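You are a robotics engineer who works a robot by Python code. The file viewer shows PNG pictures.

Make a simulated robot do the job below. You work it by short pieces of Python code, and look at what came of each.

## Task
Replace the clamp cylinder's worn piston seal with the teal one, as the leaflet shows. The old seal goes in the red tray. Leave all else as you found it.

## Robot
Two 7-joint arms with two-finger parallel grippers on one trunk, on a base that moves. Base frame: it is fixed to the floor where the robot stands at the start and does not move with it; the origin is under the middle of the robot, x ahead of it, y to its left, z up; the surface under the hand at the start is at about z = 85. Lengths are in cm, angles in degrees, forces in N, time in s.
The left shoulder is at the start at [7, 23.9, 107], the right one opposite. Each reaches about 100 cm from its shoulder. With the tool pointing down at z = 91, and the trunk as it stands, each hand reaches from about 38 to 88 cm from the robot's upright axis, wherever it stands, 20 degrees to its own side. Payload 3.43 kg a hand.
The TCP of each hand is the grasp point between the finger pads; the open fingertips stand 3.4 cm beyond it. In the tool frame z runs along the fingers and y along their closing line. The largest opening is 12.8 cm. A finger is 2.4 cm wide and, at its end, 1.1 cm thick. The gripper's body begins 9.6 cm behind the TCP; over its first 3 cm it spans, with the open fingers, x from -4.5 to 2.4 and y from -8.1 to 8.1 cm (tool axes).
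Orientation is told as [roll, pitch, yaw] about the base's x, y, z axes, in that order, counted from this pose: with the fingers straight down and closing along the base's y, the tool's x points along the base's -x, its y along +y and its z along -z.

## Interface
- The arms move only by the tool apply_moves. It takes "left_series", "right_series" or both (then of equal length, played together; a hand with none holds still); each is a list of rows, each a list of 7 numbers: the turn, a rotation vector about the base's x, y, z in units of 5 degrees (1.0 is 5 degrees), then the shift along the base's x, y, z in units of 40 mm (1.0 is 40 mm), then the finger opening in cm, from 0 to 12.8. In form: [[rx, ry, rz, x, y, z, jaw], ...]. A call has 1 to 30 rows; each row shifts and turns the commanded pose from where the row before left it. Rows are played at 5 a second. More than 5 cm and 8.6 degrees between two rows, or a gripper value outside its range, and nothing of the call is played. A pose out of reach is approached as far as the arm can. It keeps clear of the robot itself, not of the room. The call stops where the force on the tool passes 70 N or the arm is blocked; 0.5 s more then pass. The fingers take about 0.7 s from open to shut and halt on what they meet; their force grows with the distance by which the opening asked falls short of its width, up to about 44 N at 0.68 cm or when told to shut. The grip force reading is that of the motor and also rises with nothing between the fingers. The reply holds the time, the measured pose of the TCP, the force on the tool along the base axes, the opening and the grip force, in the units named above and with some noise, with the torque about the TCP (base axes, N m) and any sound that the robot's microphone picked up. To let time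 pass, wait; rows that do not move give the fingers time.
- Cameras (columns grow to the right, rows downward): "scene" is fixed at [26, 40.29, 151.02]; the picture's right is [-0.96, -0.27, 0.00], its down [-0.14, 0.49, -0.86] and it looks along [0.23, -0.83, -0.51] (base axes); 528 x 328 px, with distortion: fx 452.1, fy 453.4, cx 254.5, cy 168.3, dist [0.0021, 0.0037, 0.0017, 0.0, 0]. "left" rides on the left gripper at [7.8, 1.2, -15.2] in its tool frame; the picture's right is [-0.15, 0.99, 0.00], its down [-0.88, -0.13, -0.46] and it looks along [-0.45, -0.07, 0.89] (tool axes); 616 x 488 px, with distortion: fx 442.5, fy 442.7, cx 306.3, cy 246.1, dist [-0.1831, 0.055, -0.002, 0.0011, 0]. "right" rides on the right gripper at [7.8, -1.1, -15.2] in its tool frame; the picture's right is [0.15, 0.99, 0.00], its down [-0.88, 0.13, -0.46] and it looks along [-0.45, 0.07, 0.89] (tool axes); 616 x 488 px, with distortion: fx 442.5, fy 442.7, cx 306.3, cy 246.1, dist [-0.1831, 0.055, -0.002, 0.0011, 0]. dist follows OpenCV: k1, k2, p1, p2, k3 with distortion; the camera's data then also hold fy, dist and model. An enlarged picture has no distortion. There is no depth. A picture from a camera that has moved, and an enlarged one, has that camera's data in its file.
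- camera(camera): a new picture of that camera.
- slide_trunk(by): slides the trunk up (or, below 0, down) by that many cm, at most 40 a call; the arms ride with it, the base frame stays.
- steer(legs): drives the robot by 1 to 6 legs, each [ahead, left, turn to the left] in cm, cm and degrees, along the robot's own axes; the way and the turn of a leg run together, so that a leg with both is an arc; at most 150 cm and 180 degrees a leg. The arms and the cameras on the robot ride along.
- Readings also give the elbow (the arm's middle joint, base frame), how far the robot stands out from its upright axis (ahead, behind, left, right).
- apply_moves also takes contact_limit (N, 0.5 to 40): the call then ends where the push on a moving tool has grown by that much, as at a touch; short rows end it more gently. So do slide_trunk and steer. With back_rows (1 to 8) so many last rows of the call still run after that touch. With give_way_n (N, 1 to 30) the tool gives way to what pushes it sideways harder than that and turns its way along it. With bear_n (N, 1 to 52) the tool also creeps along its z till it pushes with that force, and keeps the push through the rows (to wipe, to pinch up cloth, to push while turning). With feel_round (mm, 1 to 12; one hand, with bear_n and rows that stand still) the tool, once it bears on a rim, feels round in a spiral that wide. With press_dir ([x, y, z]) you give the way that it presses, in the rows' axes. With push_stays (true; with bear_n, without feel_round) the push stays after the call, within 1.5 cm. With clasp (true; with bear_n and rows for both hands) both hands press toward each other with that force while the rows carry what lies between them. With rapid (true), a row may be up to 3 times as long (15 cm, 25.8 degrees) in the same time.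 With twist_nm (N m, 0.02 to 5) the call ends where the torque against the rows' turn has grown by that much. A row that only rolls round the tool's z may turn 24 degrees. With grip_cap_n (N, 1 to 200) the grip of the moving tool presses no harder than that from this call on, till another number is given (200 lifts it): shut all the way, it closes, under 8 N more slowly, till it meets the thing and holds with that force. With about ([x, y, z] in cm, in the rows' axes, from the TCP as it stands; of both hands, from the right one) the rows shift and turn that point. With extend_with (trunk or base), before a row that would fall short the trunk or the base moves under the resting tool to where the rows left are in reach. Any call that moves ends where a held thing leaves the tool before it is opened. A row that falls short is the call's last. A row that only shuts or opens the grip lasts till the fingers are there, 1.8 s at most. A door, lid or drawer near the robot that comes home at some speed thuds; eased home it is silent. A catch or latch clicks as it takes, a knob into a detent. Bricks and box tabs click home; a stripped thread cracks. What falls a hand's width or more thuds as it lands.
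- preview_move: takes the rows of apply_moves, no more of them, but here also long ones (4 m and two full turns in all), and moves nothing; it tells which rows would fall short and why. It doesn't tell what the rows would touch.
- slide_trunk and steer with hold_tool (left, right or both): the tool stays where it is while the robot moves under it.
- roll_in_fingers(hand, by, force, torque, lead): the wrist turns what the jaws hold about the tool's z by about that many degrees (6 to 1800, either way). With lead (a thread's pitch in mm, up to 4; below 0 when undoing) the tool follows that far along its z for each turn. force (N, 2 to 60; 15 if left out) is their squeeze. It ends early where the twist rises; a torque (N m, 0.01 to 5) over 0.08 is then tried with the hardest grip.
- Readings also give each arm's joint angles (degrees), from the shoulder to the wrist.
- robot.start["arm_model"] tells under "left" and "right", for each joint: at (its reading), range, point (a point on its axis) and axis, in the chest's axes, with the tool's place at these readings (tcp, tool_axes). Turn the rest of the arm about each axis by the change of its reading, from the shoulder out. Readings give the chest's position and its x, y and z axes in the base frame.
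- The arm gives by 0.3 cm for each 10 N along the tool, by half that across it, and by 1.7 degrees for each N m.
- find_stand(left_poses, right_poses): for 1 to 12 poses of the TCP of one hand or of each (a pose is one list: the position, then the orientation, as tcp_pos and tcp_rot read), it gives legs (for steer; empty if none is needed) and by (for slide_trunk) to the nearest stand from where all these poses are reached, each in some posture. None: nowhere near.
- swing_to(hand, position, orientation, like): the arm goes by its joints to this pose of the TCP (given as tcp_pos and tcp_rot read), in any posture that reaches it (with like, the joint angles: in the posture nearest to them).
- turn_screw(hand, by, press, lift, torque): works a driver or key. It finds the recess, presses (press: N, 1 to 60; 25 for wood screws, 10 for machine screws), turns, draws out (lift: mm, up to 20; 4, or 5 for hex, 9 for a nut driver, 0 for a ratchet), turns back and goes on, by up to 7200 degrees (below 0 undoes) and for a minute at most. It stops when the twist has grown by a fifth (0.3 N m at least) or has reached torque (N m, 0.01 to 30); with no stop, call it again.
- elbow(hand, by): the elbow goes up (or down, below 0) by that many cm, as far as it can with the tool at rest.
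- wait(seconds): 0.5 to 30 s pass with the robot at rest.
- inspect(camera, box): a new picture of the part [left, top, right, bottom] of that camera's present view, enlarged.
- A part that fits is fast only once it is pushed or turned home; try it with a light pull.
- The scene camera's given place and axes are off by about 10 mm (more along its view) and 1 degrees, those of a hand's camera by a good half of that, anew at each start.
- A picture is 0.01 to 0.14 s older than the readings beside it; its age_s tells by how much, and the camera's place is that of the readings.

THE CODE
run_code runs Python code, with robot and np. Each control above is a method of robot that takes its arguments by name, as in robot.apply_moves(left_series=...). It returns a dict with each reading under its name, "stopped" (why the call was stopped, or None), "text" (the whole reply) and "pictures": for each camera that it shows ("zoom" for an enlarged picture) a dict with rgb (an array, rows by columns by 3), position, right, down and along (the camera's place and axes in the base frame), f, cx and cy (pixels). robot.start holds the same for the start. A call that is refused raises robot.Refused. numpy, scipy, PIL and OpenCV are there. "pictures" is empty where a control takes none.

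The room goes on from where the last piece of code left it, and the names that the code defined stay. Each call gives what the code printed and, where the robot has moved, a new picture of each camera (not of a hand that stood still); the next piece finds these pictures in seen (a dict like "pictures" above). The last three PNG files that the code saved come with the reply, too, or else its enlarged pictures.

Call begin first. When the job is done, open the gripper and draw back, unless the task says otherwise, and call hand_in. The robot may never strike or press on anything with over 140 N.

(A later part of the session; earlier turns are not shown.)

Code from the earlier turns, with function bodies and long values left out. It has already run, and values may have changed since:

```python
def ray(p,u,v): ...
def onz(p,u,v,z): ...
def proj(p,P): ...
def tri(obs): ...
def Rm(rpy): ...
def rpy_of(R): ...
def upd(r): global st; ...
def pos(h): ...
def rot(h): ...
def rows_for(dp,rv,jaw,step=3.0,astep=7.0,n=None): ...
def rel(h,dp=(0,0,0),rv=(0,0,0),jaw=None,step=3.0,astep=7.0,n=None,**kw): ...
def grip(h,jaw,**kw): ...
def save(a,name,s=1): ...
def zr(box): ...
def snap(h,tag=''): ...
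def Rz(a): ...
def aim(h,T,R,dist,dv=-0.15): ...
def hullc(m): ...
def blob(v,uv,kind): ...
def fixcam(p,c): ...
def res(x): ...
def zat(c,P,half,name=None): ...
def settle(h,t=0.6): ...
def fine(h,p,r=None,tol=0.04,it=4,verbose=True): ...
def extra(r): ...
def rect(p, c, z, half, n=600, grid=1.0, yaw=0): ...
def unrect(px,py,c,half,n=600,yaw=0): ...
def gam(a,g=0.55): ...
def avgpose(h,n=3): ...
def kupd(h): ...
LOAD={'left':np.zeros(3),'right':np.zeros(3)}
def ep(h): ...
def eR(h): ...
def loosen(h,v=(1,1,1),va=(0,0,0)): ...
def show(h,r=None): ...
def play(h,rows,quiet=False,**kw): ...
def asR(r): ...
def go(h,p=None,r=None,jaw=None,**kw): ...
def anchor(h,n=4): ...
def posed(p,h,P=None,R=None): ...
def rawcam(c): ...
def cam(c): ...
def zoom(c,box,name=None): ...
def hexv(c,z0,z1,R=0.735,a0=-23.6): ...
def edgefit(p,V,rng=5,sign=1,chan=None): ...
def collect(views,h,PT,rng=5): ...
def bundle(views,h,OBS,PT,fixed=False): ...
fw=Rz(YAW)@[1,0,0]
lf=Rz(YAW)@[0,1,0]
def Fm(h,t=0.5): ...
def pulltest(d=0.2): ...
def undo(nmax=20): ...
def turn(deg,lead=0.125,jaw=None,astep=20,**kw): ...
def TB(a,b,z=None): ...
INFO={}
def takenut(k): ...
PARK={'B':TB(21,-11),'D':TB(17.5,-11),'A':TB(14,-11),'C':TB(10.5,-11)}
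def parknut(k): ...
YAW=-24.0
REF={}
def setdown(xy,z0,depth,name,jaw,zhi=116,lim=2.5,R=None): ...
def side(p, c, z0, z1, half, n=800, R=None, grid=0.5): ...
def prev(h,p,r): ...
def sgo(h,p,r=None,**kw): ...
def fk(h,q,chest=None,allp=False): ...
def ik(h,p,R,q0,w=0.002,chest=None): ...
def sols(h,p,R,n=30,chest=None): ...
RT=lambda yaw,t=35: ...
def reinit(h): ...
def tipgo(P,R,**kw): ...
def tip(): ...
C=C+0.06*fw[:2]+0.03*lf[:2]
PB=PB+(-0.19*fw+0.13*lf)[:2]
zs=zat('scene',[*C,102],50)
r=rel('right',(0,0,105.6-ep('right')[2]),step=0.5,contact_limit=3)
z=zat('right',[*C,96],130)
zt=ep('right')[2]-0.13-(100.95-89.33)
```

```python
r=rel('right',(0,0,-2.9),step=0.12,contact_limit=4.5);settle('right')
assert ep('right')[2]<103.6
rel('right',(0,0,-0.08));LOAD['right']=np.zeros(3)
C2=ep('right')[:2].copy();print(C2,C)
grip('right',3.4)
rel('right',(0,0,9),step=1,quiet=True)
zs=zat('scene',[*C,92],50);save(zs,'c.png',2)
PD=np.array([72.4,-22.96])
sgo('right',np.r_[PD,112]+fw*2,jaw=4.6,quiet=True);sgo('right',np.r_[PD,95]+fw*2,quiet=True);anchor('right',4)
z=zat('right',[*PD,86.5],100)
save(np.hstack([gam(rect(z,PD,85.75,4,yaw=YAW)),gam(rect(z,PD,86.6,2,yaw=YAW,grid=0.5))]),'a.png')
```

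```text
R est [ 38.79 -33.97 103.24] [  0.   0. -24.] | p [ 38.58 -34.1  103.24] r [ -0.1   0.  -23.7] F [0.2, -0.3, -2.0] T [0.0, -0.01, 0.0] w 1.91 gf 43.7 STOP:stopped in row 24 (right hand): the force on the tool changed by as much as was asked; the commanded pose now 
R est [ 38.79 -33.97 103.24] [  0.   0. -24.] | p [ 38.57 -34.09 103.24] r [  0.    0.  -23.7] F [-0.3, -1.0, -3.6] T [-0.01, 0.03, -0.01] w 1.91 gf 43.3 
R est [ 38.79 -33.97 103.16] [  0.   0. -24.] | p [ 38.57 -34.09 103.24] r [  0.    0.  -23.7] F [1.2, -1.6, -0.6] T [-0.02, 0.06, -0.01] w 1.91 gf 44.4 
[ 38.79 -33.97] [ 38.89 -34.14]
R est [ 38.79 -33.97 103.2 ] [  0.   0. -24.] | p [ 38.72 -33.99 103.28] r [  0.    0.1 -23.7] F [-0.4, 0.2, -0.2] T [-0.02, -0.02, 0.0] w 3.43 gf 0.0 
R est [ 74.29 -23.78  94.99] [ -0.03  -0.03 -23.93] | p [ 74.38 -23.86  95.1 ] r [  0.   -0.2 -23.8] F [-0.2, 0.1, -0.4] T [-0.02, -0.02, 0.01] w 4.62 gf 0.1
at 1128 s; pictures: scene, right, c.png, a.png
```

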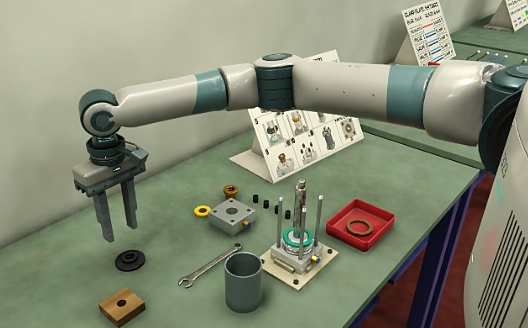

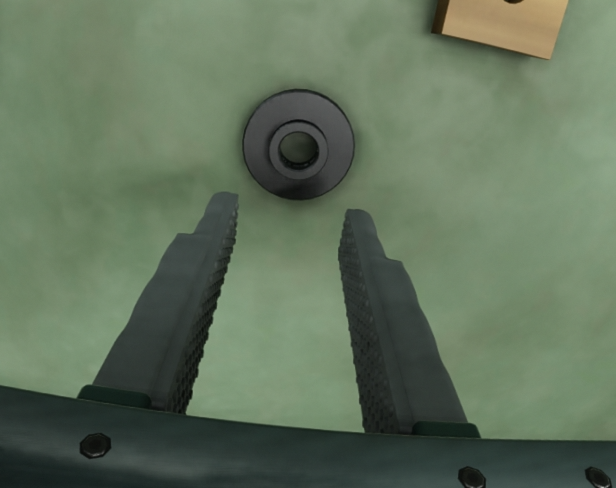

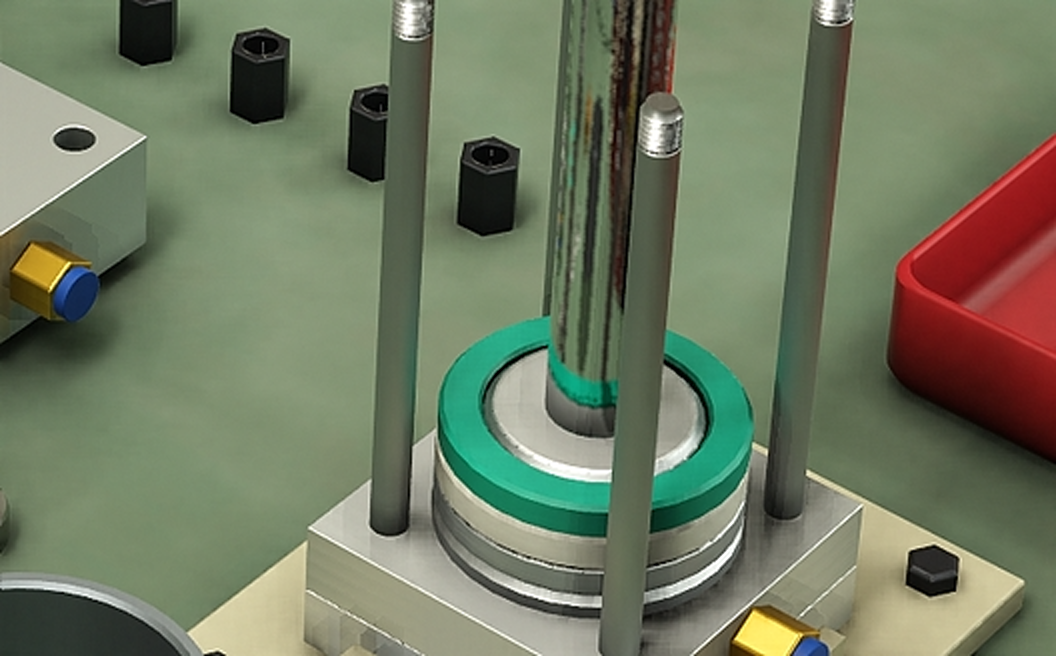

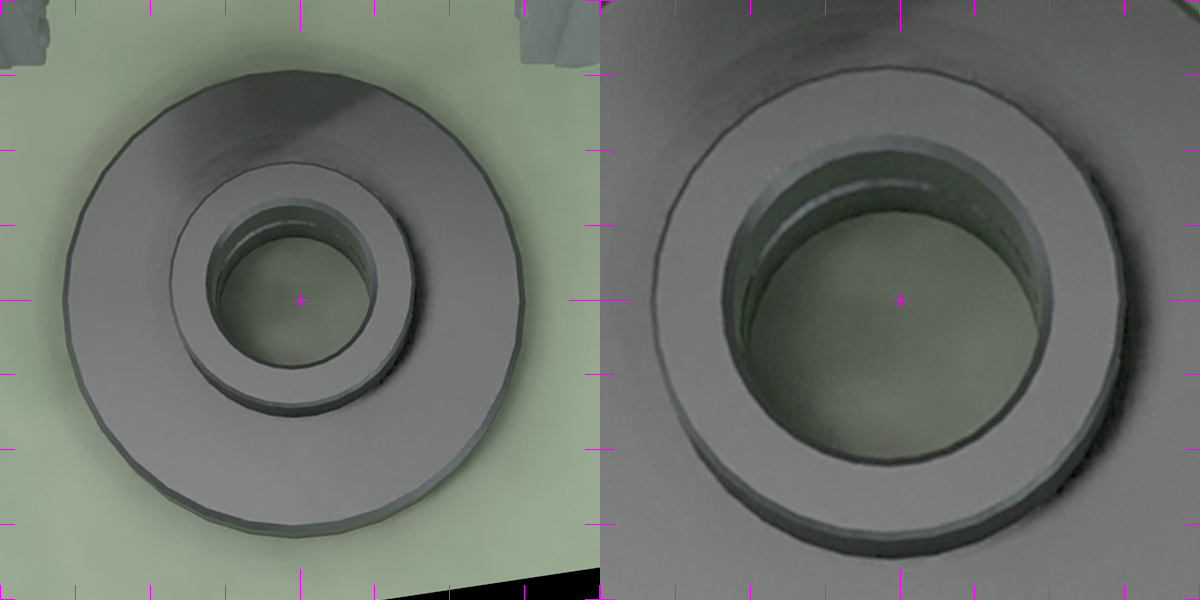

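```python
PD=PD+0.08*lf[:2]
go('right',[*PD,90.2],[0,0,YAW],step=0.6,quiet=True)
r=rel('right',(0,0,-1.3),step=0.08,contact_limit=2.5)
rel('right',(0,0,0.05))
grip('right',0,grip_cap_n=8);grip('right',0,grip_cap_n=30)
rel('right',(0,0,2),step=0.5);LOAD['right']=np.array([0,0,-0.6])
sgo('right',[*PD,113],quiet=True,step=2);sgo('right',[*C2,113],[0,0,YAW],quiet=True,step=2);anchor('right',2)
go('right',[*C2,109.7],[0,0,YAW],step=0.5,contact_limit=3)
z=zat('right',[*C2,106],100,'b.png')
save(np.hstack([gam(rect(z,C2,ep('right')[2]-3.45+0.8,2.25,yaw=YAW,grid=0.5)),rect(z,C2,105.15,2.25,yaw=YAW,grid=0.5)]),'a.png')
zs=zat('scene',[*C,105],44);save(zs,'c.png',2)
```

```text
R est [ 72.41 -22.91  89.21] [  0.   0. -24.] | p [ 72.32 -23.06  89.21] r [  0.   -0.1 -24. ] F [-1.5, 0.1, 0.1] T [0.0, 0.04, -0.02] w 4.63 gf 0.1 STOP:stopped in row 16 (right hand): the force on the tool changed by as much as was asked; the commanded pose now 
R est [ 72.41 -22.93  89.26] [  0.   0. -24.] | p [ 72.32 -23.12  89.25] r [  0.1  -0.2 -24. ] F [-0.3, -1.0, -0.3] T [0.04, -0.01, 0.04] w 4.62 gf 0.0 
R est [ 72.4  -22.94  89.25] [ -0.01   0.   -24.01] | p [ 72.3  -23.15  89.25] r [ -0.1   0.  -24.1] F [-0.2, -0.1, -0.1] T [0.0, 0.0, 0.02] w 3.14 gf 9.2 
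R est [ 72.4  -22.94  89.25] [ -0.01   0.   -24.01] | p [ 72.31 -23.15  89.25] r [ -0.1   0.  -24.1] F [-0.3, -0.4, 0.0] T [0.01, 0.01, 0.02] w 3.11 gf 24.3 
R est [ 72.39 -22.95  91.24] [ -0.01   0.   -24.01] | p [ 72.24 -23.13  91.17] r [ -0.1   0.1 -24.1] F [0.3, -0.3, -0.5] T [-0.02, 0.03, 0.0] w 3.11 gf 24.8 
R est [ 38.75 -34.01 112.97] [ -0.03   0.05 -23.94] | p [ 38.59 -34.   112.97] r [  0.1  -0.1 -23.8] F [-0.1, 0.1, -1.5] T [0.02, -0.01, -0.04] w 3.11 gf 24.0 
R est [ 38.79 -33.98 109.69] [  0.   0. -24.] | p [ 38.76 -34.   109.61] r [  0.1  -0.2 -23.8] F [-0.7, 0.6, -2.7] T [-0.04, 0.0, -0.02] w 3.11 gf 24.5
at 1149 s; pictures: scene, right, b.png, a.png, c.png
```

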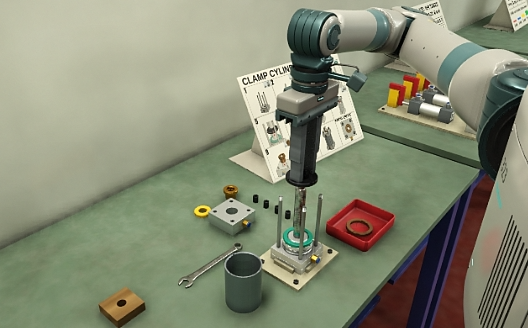

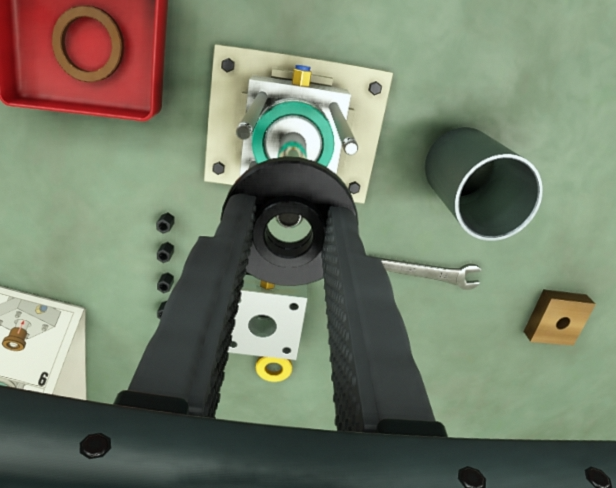

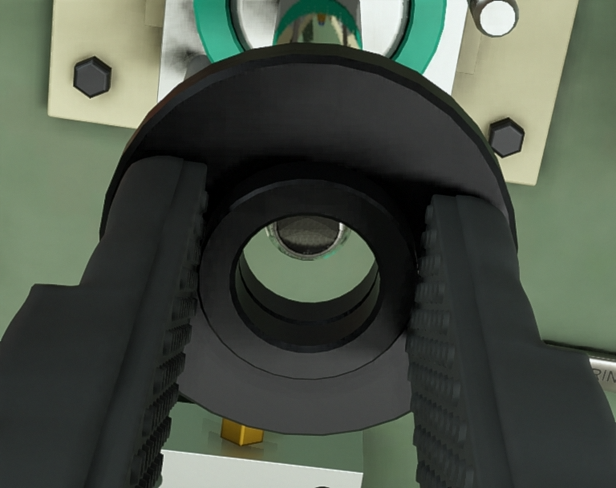

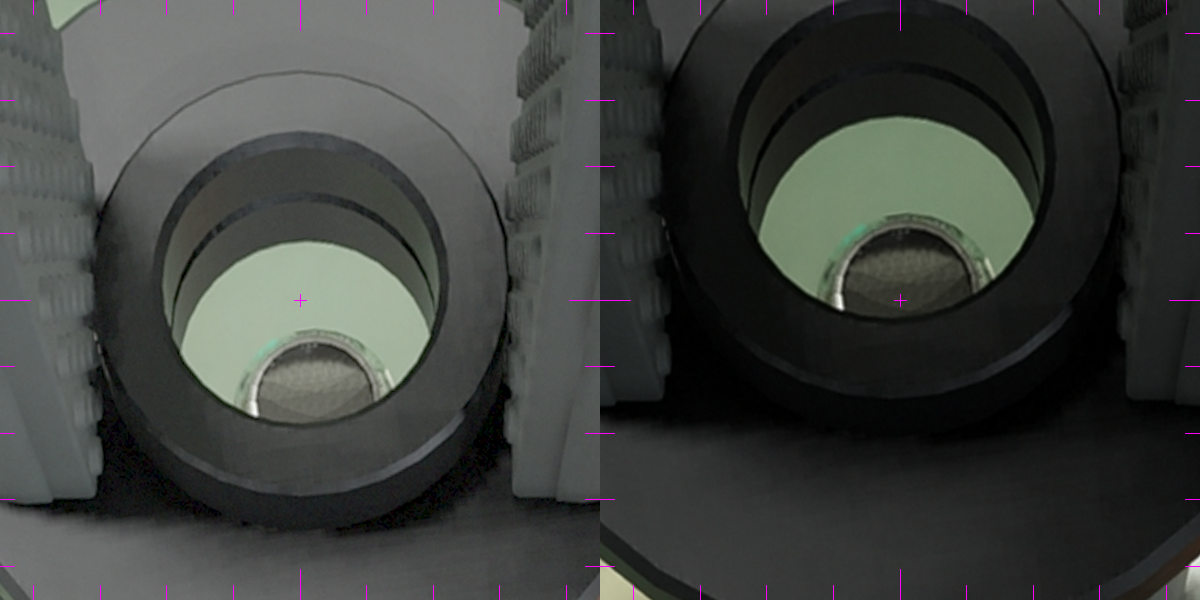

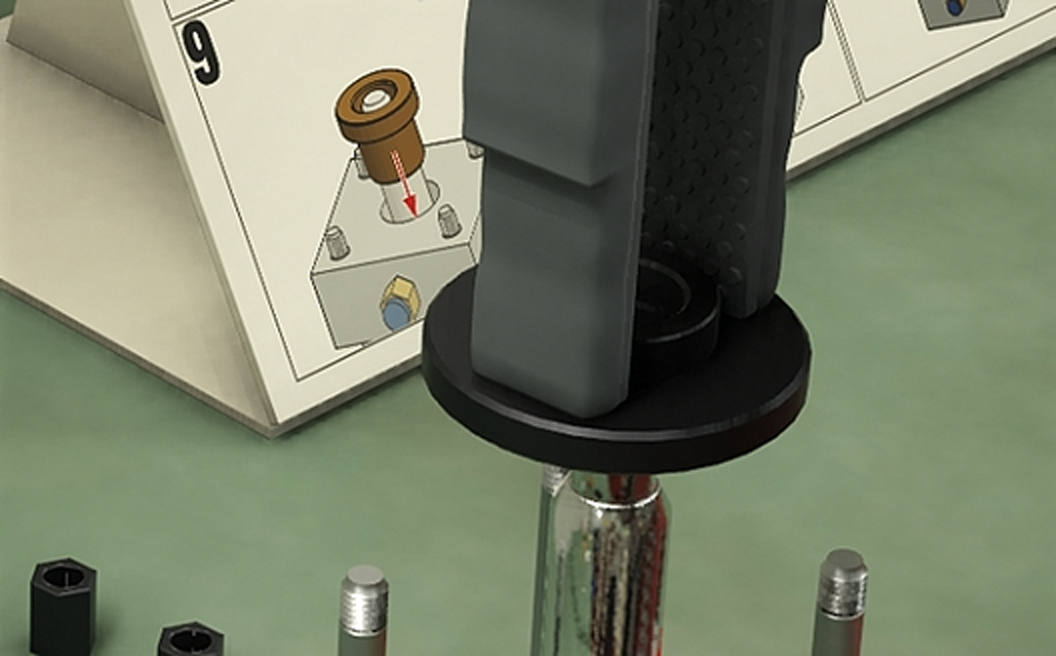

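```python
rel('right',-0.1*fw-0.06*lf)
r=rel('right',(0,0,-4.5),step=0.2,contact_limit=3.5)
if not r['stopped']:
    r=rel('right',(0,0,97.5-ep('right')[2]),step=0.5,contact_limit=3.5)
if not r['stopped']:
    r=rel('right',(0,0,-1.9),step=0.08,contact_limit=4)
settle('right')
zs=zat('scene',[*C,92],44);save(zs,'c.png',2)
```

```text
R est [ 38.67 -33.99 109.67] [  0.   0. -24.] | p [ 38.59 -34.04 109.48] r [  0.1  -0.2 -23.8] F [0.2, -0.3, 0.3] T [0.04, -0.01, -0.04] w 3.11 gf 24.1 
R est [ 38.66 -34.   105.17] [  0.   0. -24.] | p [ 38.59 -34.08 105.21] r [  0.2  -0.2 -23.8] F [0.6, 0.2, -0.5] T [0.01, -0.02, 0.01] w 3.11 gf 24.4 
R est [ 38.66 -34.01  97.48] [  0.   0. -24.] | p [ 38.6  -34.12  97.31] r [  0.1  -0.2 -23.8] F [0.1, 1.1, -0.8] T [0.0, 0.06, 0.0] w 3.11 gf 24.9 
  >> heard: snap
R est [ 38.66 -34.01  95.75] [ -0.01  -0.01 -23.98] | p [ 38.63 -33.96  95.75] r [ -0.1  -0.1 -23.8] F [2.0, -1.1, 0.4] T [-0.07, 0.05, -0.03] w 3.11 gf 24.3 STOP:stopped in row 23 (right hand): the force on the tool changed by as much as was asked; the commanded pose now 
R est [ 38.66 -34.01  95.75] [ -0.01  -0.01 -23.98] | p [ 38.63 -33.96  95.75] r [  0.   -0.1 -23.8] F [1.8, -0.6, -0.5] T [-0.12, 0.01, 0.02] w 3.11 gf 24.5
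at 1164 s; pictures: scene, right, c.png
```

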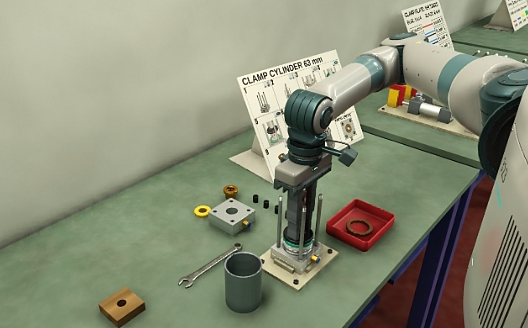

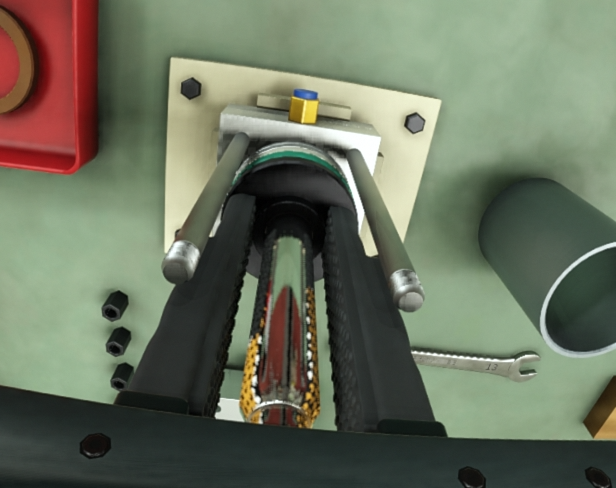

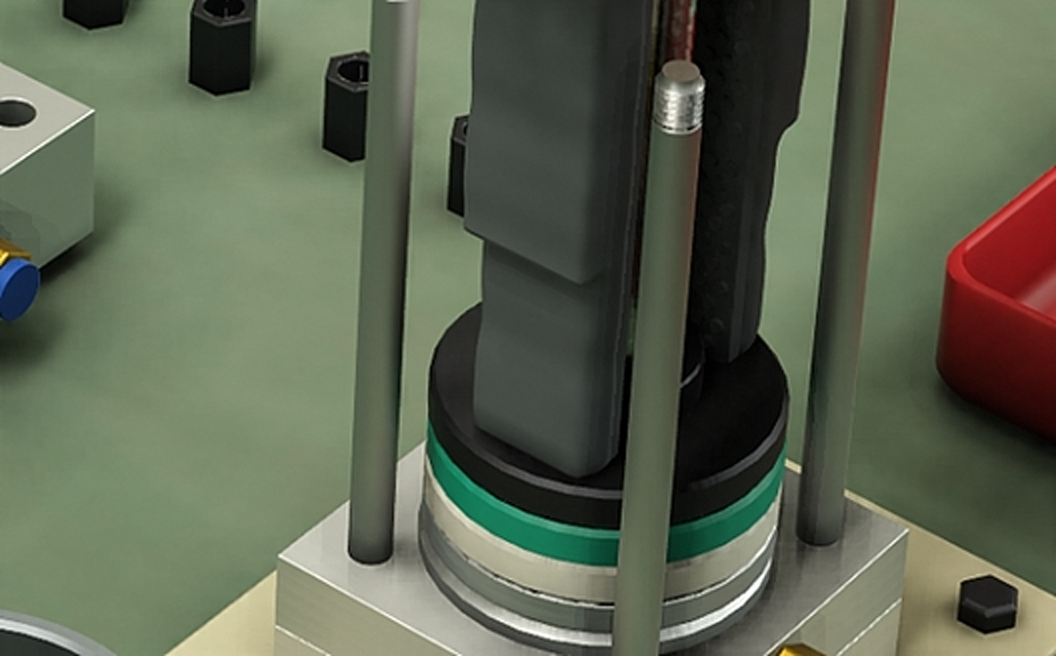

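```python
rel('right',0.05*fw+[0,0,-0.35],step=0.1);settle('right')
rel('right',(0,0,0.35),step=0.12)
rel('right',(0,0,0.45),step=0.15);settle('right')
zs=zat('scene',[*C,92],44);save(zs,'b.png',2)
rel('right',(0,0,-0.45),step=0.1);settle('right')
LOAD['right']=np.zeros(3)
C2=ep('right')[:2].copy()
grip('right',4.4);rel('right',(0,0,16.5),step=1.2,quiet=True)
zs=zat('scene',[*C,92],44);save(zs,'c.png',2)
sgo('right',np.r_[PARK['yel'],112],jaw=5.4,quiet=True);sgo('right',np.r_[PARK['yel'],93],quiet=True);anchor('right',4)
z=zat('right',[*PARK['yel'],85.8],90)
save(rect(z,PARK['yel'],85.8,3,yaw=YAW,grid=0.5),'a.png')
```

```text
R est [ 38.7  -34.03  95.4 ] [ -0.01  -0.01 -23.98] | p [ 38.63 -33.96  95.75] r [ -0.1  -0.1 -23.8] F [-0.9, -0.4, 9.6] T [-0.1, 0.1, -0.02] w 3.11 gf 24.6 
R est [ 38.7  -34.03  95.4 ] [ -0.01  -0.01 -23.98] | p [ 38.63 -33.96  95.75] r [ -0.1  -0.1 -23.8] F [-0.2, 0.1, 10.4] T [-0.11, 0.12, -0.01] w 3.11 gf 24.5 
R est [ 38.7  -34.03  95.75] [ -0.01  -0.01 -23.98] | p [ 38.63 -33.97  95.75] r [  0.   -0.1 -23.8] F [0.8, 1.5, 1.2] T [-0.04, 0.0, -0.03] w 3.11 gf 24.0 
R est [ 38.7  -34.03  96.22] [ -0.01  -0.01 -23.98] | p [ 38.68 -34.21  96.17] r [  0.1  -0.1 -23.8] F [-0.5, 1.0, -5.0] T [0.04, 0.02, 0.02] w 3.11 gf 24.8 
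R est [ 38.7  -34.03  96.22] [ -0.01  -0.01 -23.98] | p [ 38.69 -34.2   96.17] r [  0.1  -0.1 -23.8] F [-1.4, 0.1, -5.4] T [0.01, 0.01, 0.02] w 3.11 gf 24.1 
R est [ 38.7  -34.04  95.83] [ -0.01  -0.01 -23.98] | p [ 38.66 -34.05  95.95] r [  0.   -0.2 -23.8] F [0.0, -0.6, -2.7] T [-0.05, 0.08, 0.03] w 3.11 gf 24.4 
R est [ 38.7  -34.04  95.83] [ -0.01  -0.01 -23.98] | p [ 38.67 -34.04  95.94] r [ -0.1  -0.2 -23.7] F [-0.5, -0.2, -0.7] T [-0.08, 0.02, 0.0] w 3.11 gf 24.2 
R est [ 38.69 -34.03  95.86] [ -0.01  -0.01 -24.03] | p [ 38.63 -34.    95.96] r [  0.    0.  -24.4] F [-0.3, 0.0, -0.4] T [-0.01, -0.01, 0.04] w 4.43 gf 0.0 
R est [ 64.49 -44.13  93.03] [  0.02   0.03 -24.06] | p [ 64.48 -44.12  92.99] r [  0.    0.1 -23.9] F [0.2, -0.6, -0.4] T [0.01, -0.03, 0.04] w 5.43 gf 0.1
at 1181 s; pictures: scene, right, b.png, c.png, a.png
```

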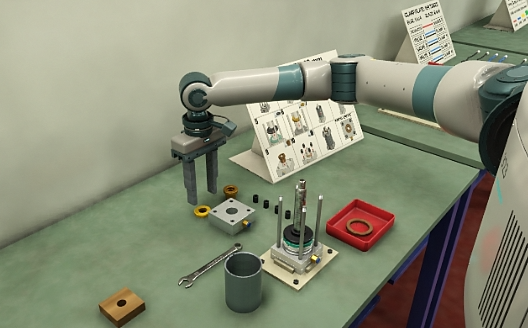

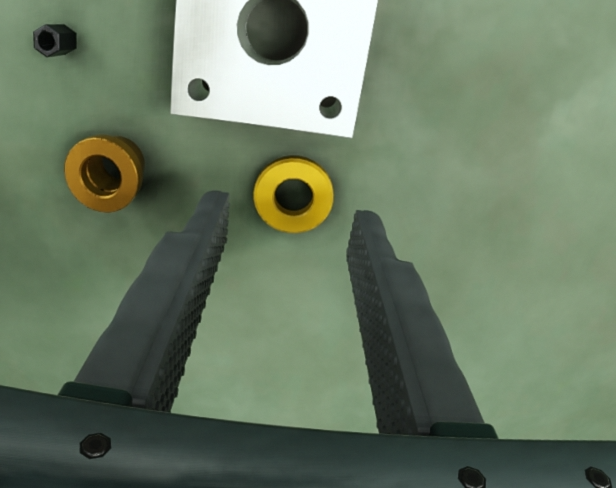

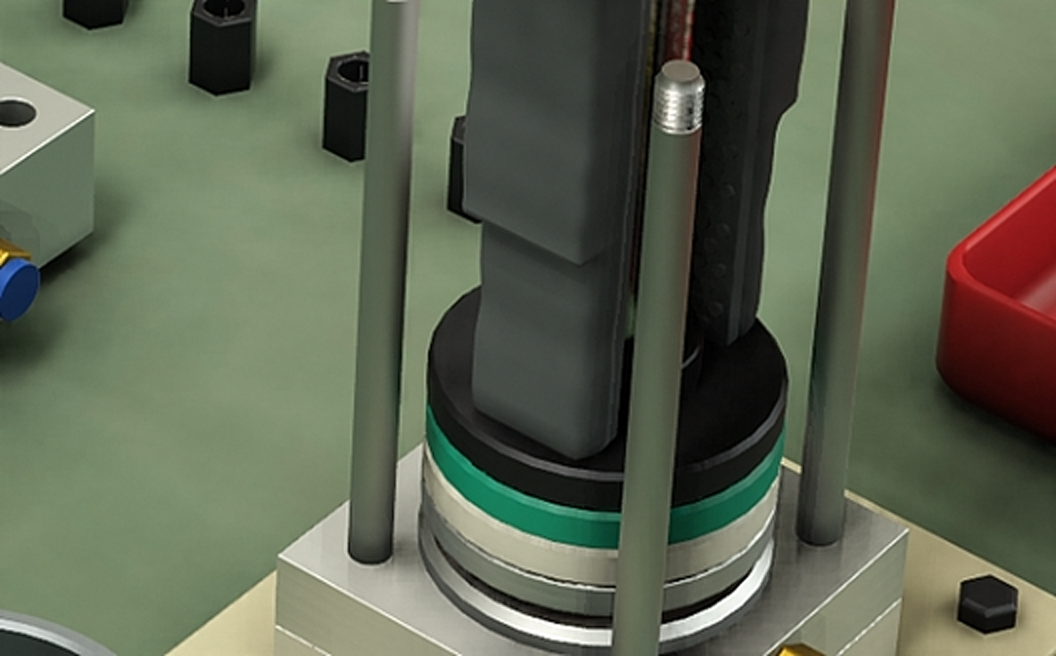

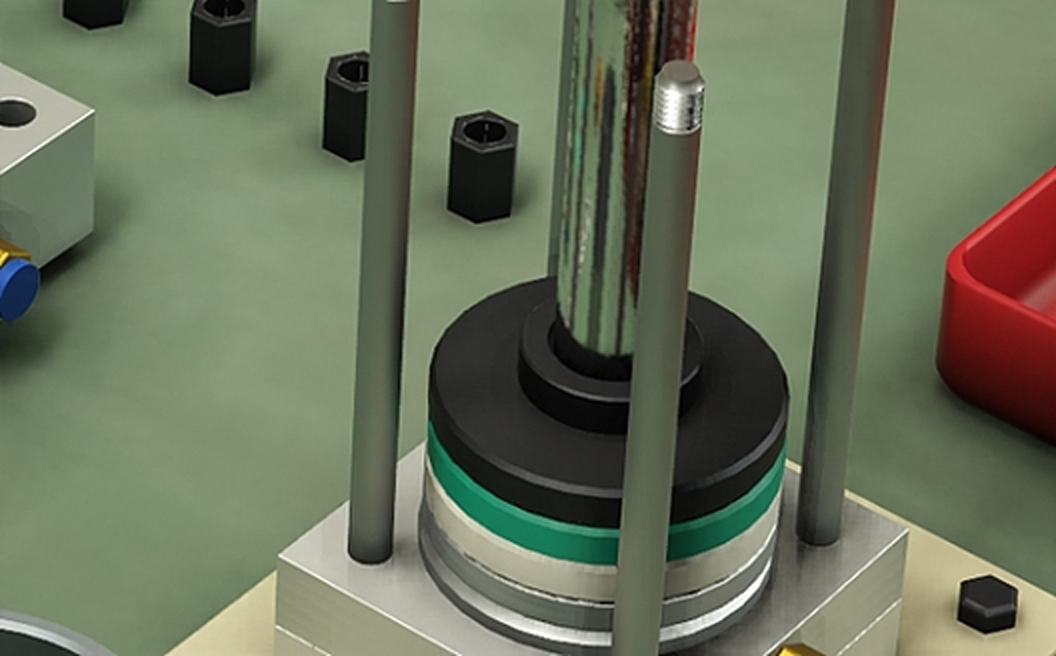

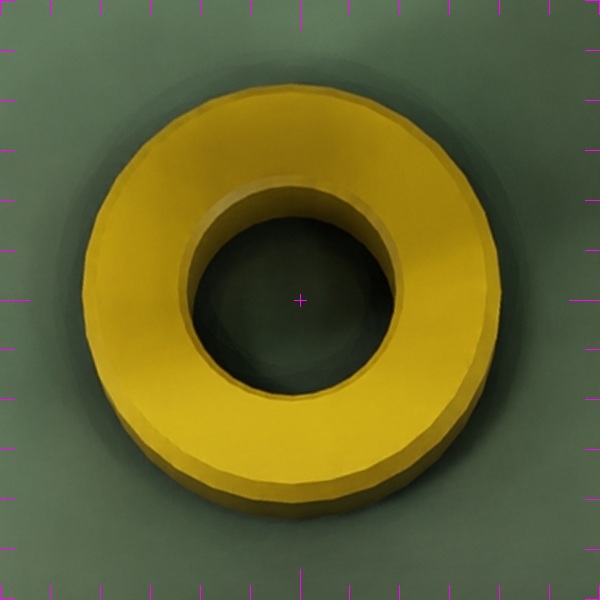

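```python
PY=PARK['yel']+(0.1*fw+0.09*lf)[:2]
go('right',[*PY,88.55],[0,0,YAW],step=0.4,contact_limit=3)
grip('right',0,grip_cap_n=8);grip('right',0,grip_cap_n=22)
rel('right',(0,0,2),step=0.5)
sgo('right',[*PY,113],quiet=True,step=2);sgo('right',[*C2,113],[0,0,YAW],quiet=True,step=2);anchor('right',2)
go('right',[*C2,109.1],[0,0,YAW],step=0.5,contact_limit=3)
z=zat('right',[*C2,105.5],110,'b.png')
save(np.hstack([rect(z,C2,ep('right')[2]-3.55+0.8,2.25,yaw=YAW,grid=0.5),rect(z,C2,105.15,2.25,yaw=YAW,grid=0.5)]),'a.png')
```

```text
R est [ 64.63 -44.06  88.55] [  0.   0. -24.] | p [ 64.62 -44.17  88.5 ] r [  0.    0.2 -23.9] F [-0.4, 0.2, 0.5] T [0.0, 0.0, 0.0] w 5.43 gf 0.0 
R est [ 64.63 -44.07  88.54] [  0.   0. -24.] | p [ 64.57 -44.21  88.51] r [  0.1   0.1 -23.9] F [0.3, 0.7, 0.3] T [0.0, -0.03, 0.0] w 4.12 gf 9.7 
R est [ 64.63 -44.07  88.54] [ -0.02  -0.03 -23.99] | p [ 64.64 -44.12  88.47] r [ -0.2  -0.3 -23.9] F [-0.1, 0.8, -0.3] T [-0.04, 0.01, 0.02] w 4.11 gf 20.8 
R est [ 64.64 -44.07  90.53] [ -0.02  -0.03 -23.99] | p [ 64.74 -44.15  90.48] r [ -0.2  -0.3 -23.9] F [-0.5, 0.3, 0.3] T [-0.01, 0.03, 0.01] w 4.11 gf 21.1 
R est [ 38.71 -34.04 113.  ] [  0.01  -0.04 -23.97] | p [ 38.77 -34.14 113.02] r [  0.    0.  -23.9] F [-0.5, 0.2, -0.4] T [0.0, 0.01, 0.01] w 4.11 gf 20.7 
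R est [ 38.71 -34.04 109.09] [  0.   0. -24.] | p [ 38.79 -34.11 109.02] r [  0.   0. -24.] F [0.0, 0.7, -0.1] T [-0.02, 0.03, -0.02] w 4.11 gf 20.3
at 1197 s; pictures: scene, right, b.png, a.png
```

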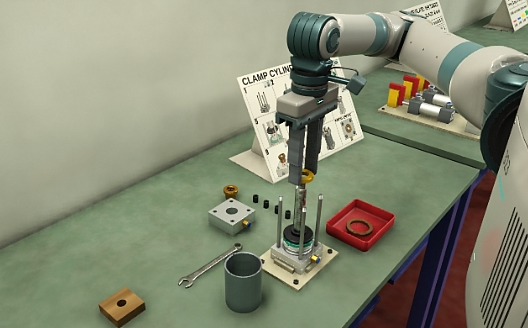

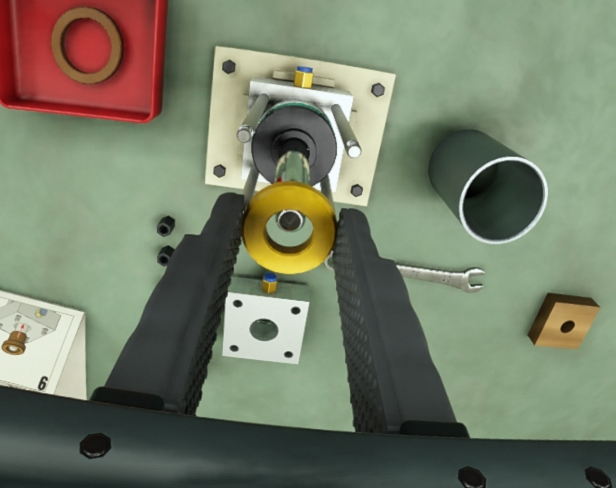

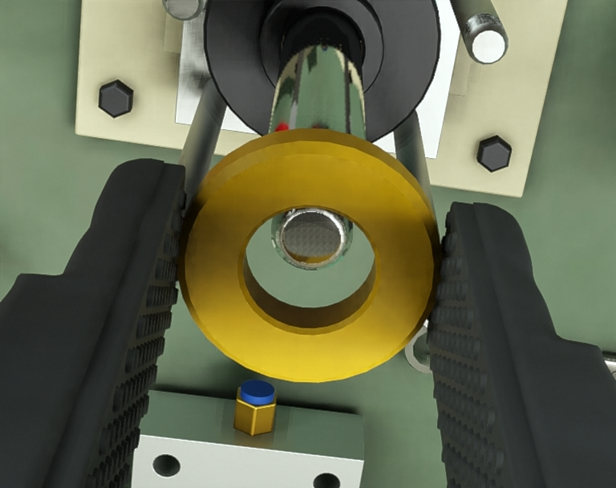

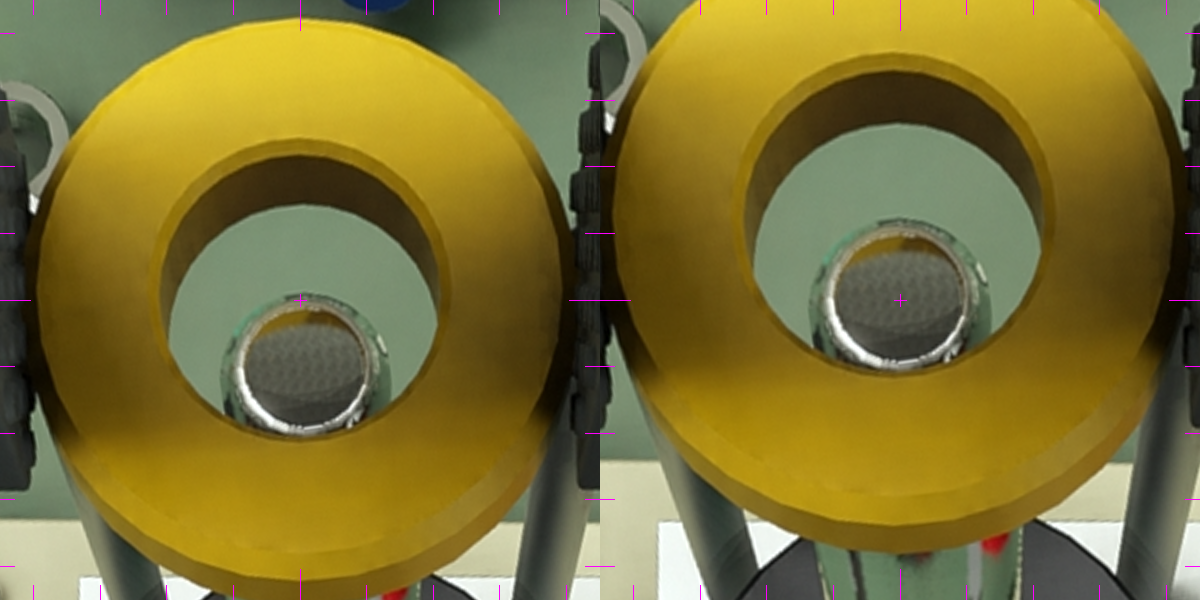

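```python
r=rel('right',(0,0,-4),step=0.2,contact_limit=3.5);assert not r['stopped']
r=rel('right',(0,0,98-ep('right')[2]),step=0.5,contact_limit=3.5);assert not r['stopped']
r=rel('right',(0,0,-1.7),step=0.08,contact_limit=3);settle('right')
assert r['stopped'] and ep('right')[2]<97.0
grip('right',5.4);rel('right',(0,0,15.5),step=1.2,quiet=True)
zs=zat('scene',[*C,92],44);save(zs,'c.png',2)
PBa=PARK['barrel']
sgo('right',np.r_[PBa,112],jaw=8.4,quiet=True);sgo('right',np.r_[PBa,100],quiet=True);anchor('right',4)
z=zat('right',[*PBa,92],130)
save(np.hstack([rect(z,PBa,94.2,4.5,yaw=YAW),gam(rect(z,PBa,85,4.5,yaw=YAW))]),'a.png')
```

```text
R est [ 38.7  -34.06 105.09] [  0.   0. -24.] | p [ 38.65 -34.23 105.04] r [  0.1   0.  -23.9] F [1.5, -0.6, 0.7] T [0.02, -0.05, -0.02] w 4.11 gf 20.7 
R est [ 38.7  -34.06  98.47] [  0.   0. -24.] | p [ 38.73 -34.16  98.47] r [  0.1   0.  -23.9] F [1.7, 0.3, 0.0] T [0.03, 0.02, 0.03] w 4.11 gf 20.2 STOP:stopped in row 15 (right hand): the force on the tool changed by as much as was asked; the commanded pose now 
Traceback (most recent call last):
  File "code84", line 3, in <module>
    r=rel('right',(0,0,98-ep('right')[2]),step=0.5,contact_limit=3.5);assert not r['stopped']
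                                                                             ^^^^^^^^^^^^^^^^
AssertionError
at 1205 s; pictures: scene, right
```

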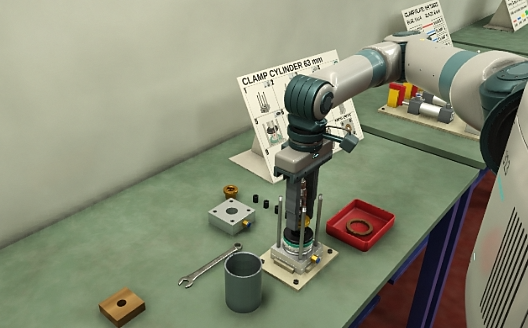

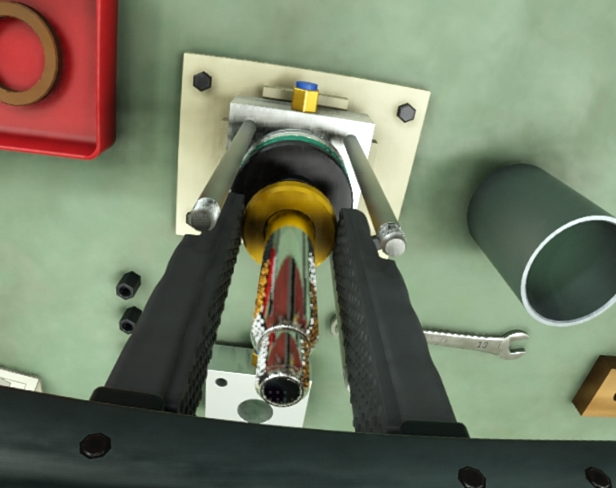

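```python
rel('right',(0.05,0,0));settle('right')
r=rel('right',(0,0,-2.1),step=0.08,contact_limit=3.5);settle('right')
zs=zat('scene',[*C,93],44);save(zs,'c.png',2)
z=zat('right',[*C,93.9],110)
save(np.hstack([REF['yel']['rgb'],z['rgb']]),'a.png')
```

```text
R est [ 38.75 -34.06  98.47] [  0.   0. -24.] | p [ 38.73 -34.16  98.48] r [  0.1   0.  -23.9] F [1.0, 1.0, -0.6] T [0.02, -0.02, -0.04] w 4.11 gf 20.3 
R est [ 38.75 -34.06  98.47] [  0.   0. -24.] | p [ 38.74 -34.16  98.49] r [  0.1  -0.1 -23.9] F [1.2, 0.2, 0.2] T [-0.03, -0.02, -0.01] w 4.11 gf 20.7 
R est [ 38.75 -34.07  96.69] [  0.   0. -24.] | p [ 38.73 -34.19  96.69] r [  0.   -0.1 -23.9] F [1.6, -0.9, 0.1] T [-0.03, -0.03, -0.02] w 4.11 gf 20.7 STOP:stopped in row 26 (right hand): the force on the tool changed by as much as was asked; the commanded pose now 
R est [ 38.75 -34.07  96.69] [  0.   0. -24.] | p [ 38.73 -34.15  96.69] r [  0.   -0.2 -23.9] F [1.6, -1.1, 1.5] T [-0.05, -0.02, 0.02] w 4.11 gf 20.4
at 1212 s; pictures: scene, right, c.png, a.png
```

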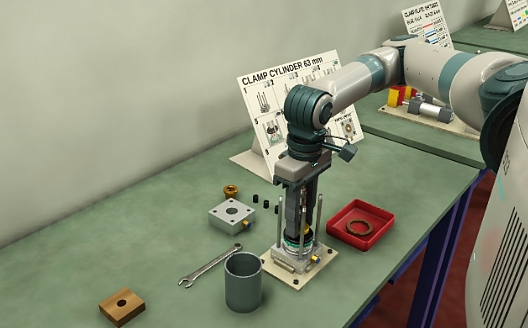

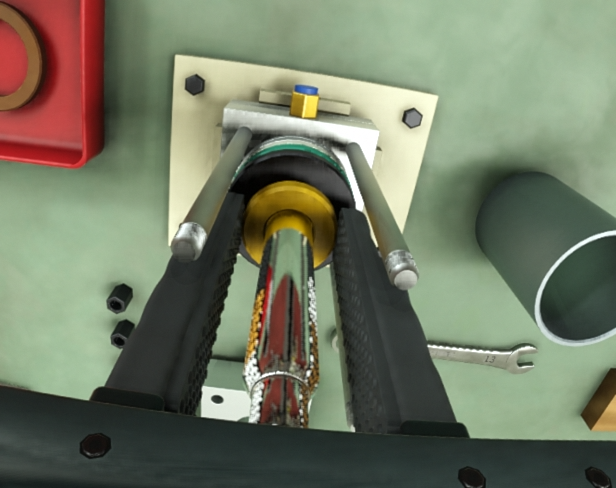

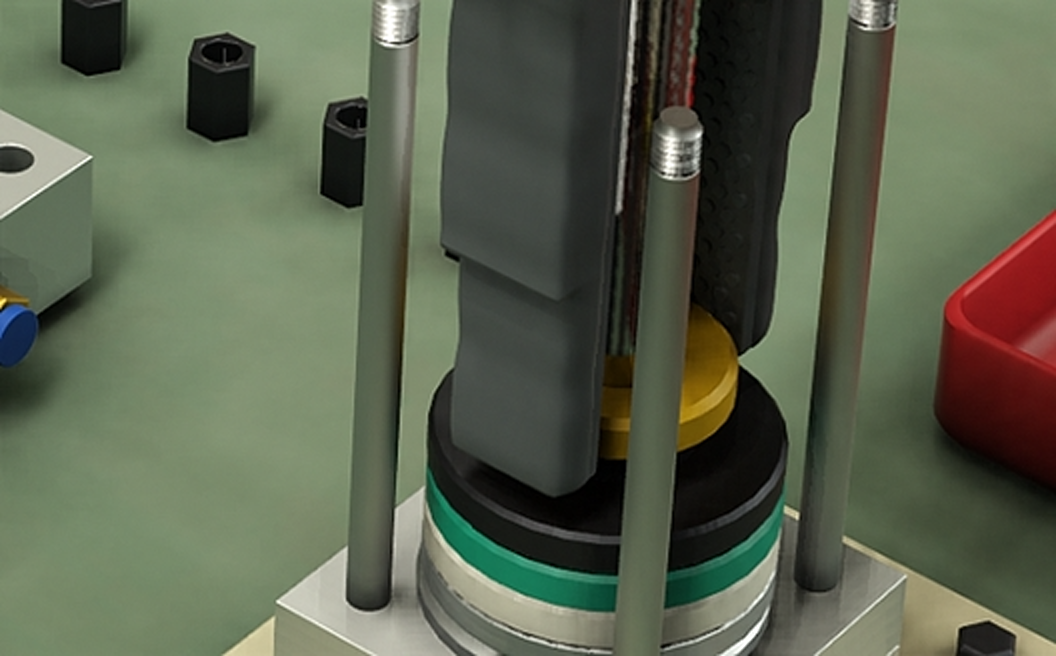

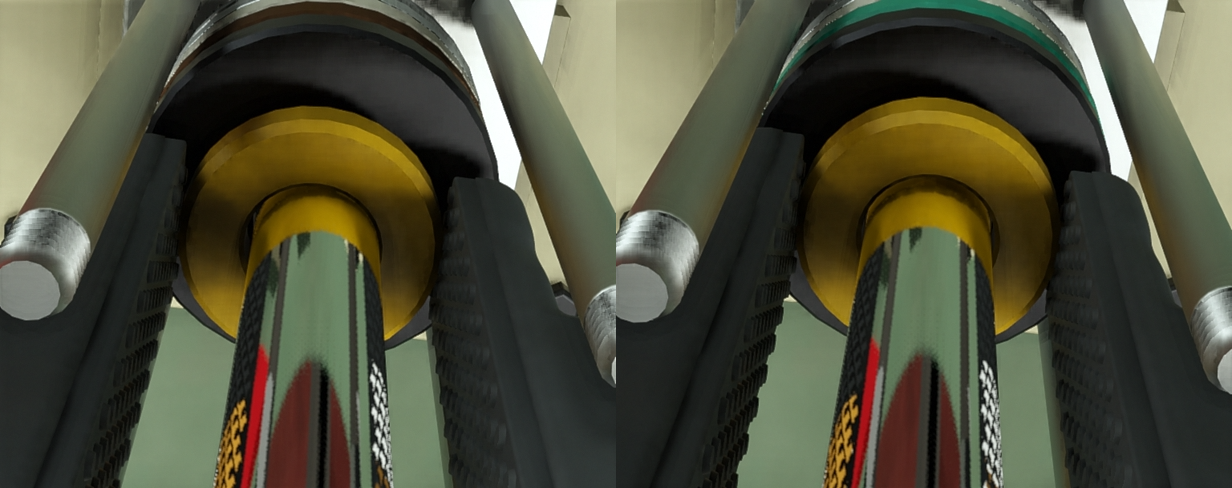

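```python
rel('right',(0.04,-0.02,-0.08))
C2=ep('right')[:2].copy()
grip('right',5.4);rel('right',(0,0,15.5),step=1.2,quiet=True)
zs=zat('scene',[*C,93],50);save(zs,'c.png',2)
PBa=PARK['barrel']
sgo('right',np.r_[PBa,112],jaw=8.4,quiet=True);sgo('right',np.r_[PBa,100],quiet=True);anchor('right',4)
z=zat('right',[*PBa,92],130)
save(np.hstack([rect(z,PBa,94.2,4.5,yaw=YAW),gam(rect(z,PBa,85,4.5,yaw=YAW))]),'a.png')
```

```text
R est [ 38.79 -34.1   96.64] [  0.   0. -24.] | p [ 38.74 -34.15  96.69] r [  0.1   0.  -24. ] F [1.0, 0.3, 2.1] T [0.03, -0.05, -0.01] w 4.11 gf 20.9 
R est [ 38.78 -34.1   96.62] [  0.   0. -24.] | p [ 38.65 -34.14  96.57] r [  0.1   0.  -24. ] F [0.3, -0.1, -0.9] T [0.0, 0.0, 0.0] w 5.38 gf 0.0 
R est [ 46.34 -19.99 100.01] [  0.03   0.06 -23.97] | p [ 46.36 -19.95  99.97] r [  0.2  -0.1 -23.8] F [0.0, 0.8, 0.6] T [-0.02, -0.01, -0.02] w 8.42 gf 0.0
at 1222 s; pictures: scene, right, c.png, a.png
```

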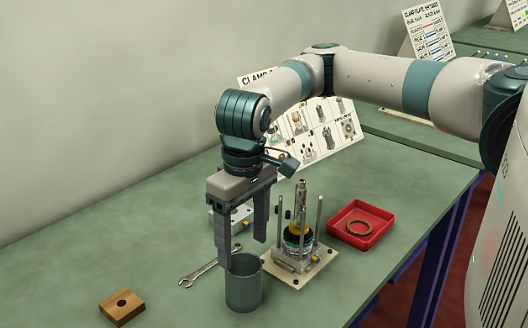

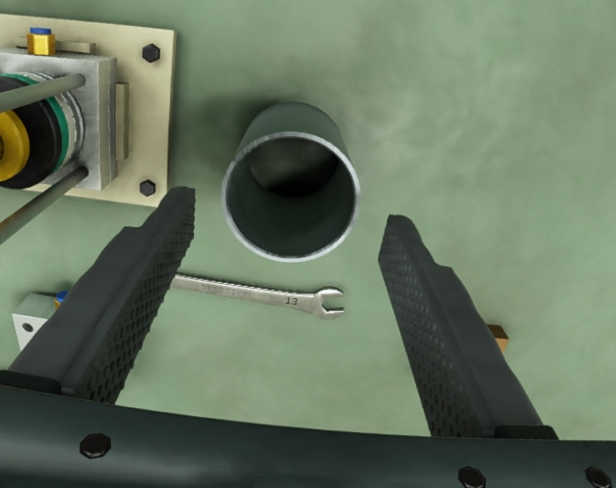

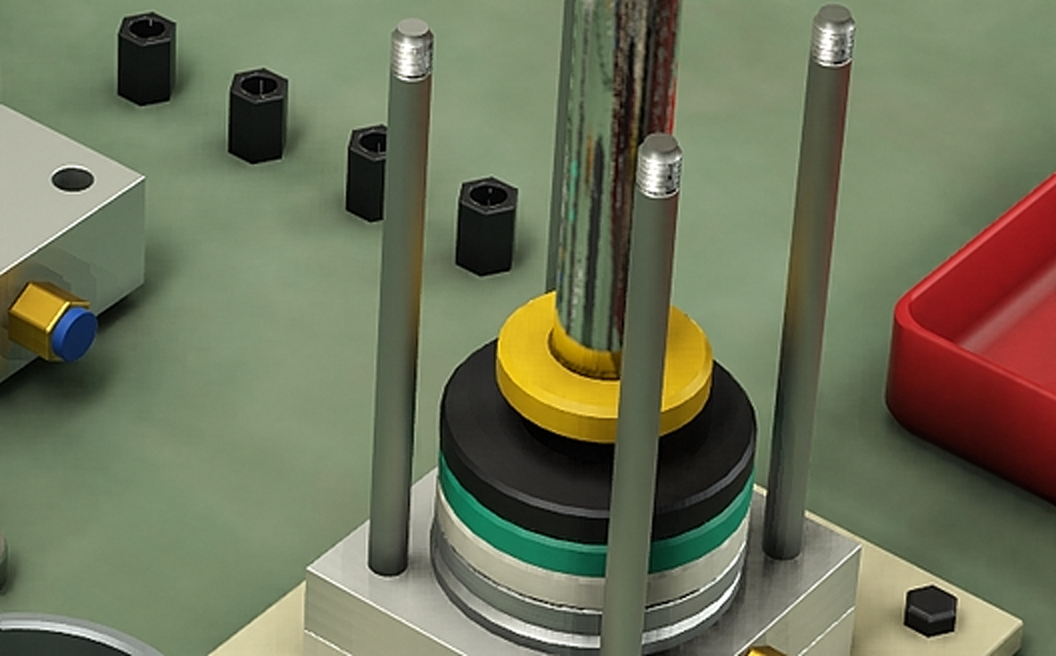

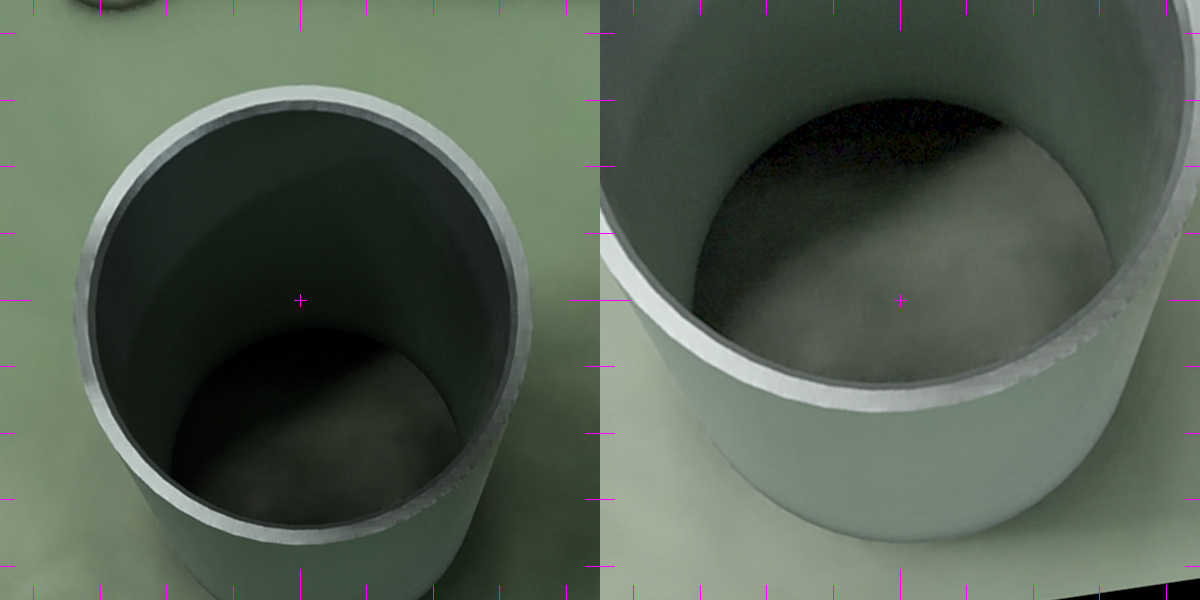

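```python
PBa=PBa+(-0.13*fw-0.04*lf)[:2]
r=go('right',[*PBa,94.6],[0,0,YAW],step=0.5,contact_limit=3);assert not r['stopped']
grip('right',0,grip_cap_n=8);grip('right',0,grip_cap_n=200)
INFO['barrel2']=ep('right')
rel('right',(0,0,2),step=0.5);LOAD['right']=np.array([0,0,-1.2])
sgo('right',[*PBa,118],quiet=True,step=2);sgo('right',[*C2,118],[0,0,YAW],quiet=True,step=2);anchor('right',4)
go('right',[*C2,112.2],[0,0,YAW],step=0.5,contact_limit=3)
z=zat('right',[*C2,104],130,'b.png')
zb=ep('right')[2]-9.63
save(np.hstack([gam(rect(z,C2,zb,4.5,yaw=YAW),0.8),rect(z,C2,101.65,4.5,yaw=YAW)]),'a.png')
zs=zat('scene',[*C,103],50);save(zs,'c.png',2)
```

```text
R est [ 46.18 -19.95  94.6 ] [  0.   0. -24.] | p [ 46.17 -20.02  94.63] r [  0.2  -0.1 -23.9] F [-0.1, 0.7, -0.1] T [0.0, 0.0, -0.01] w 8.42 gf 0.0 
R est [ 46.18 -19.95  94.6 ] [  0.    -0.01 -23.98] | p [ 46.16 -19.91  94.57] r [  0.   -0.2 -23.7] F [-0.6, 0.7, 2.1] T [0.03, 0.07, -0.01] w 6.96 gf 8.7 
R est [ 46.18 -19.95  94.6 ] [  0.    -0.01 -23.98] | p [ 46.16 -19.91  94.57] r [  0.   -0.2 -23.7] F [-0.1, -0.5, 1.8] T [0.01, 0.08, -0.01] w 6.91 gf 41.8 
R est [ 46.18 -19.94  96.59] [  0.    -0.01 -23.98] | p [ 46.05 -19.8   96.52] r [  0.   -0.1 -23.7] F [-0.2, 0.2, -1.3] T [0.02, 0.04, 0.01] w 6.91 gf 41.6 
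  >> heard: thud
R est [ 38.78 -34.13 117.88] [  0.07  -0.04 -23.85] | p [ 38.68 -34.21 117.85] r [  0.1   0.1 -23.5] F [-0.1, 0.5, 0.4] T [-0.01, -0.04, 0.01] w 0.0 gf 34.0 
R est [ 38.79 -34.1  112.21] [  0.   0. -24.] | p [ 38.79 -34.13 112.24] r [  0.1   0.1 -23.6] F [-0.8, -0.2, 0.4] T [0.01, -0.01, 0.0] w 0.0 gf 34.1
at 1238 s; pictures: scene, right, b.png, a.png, c.png
```

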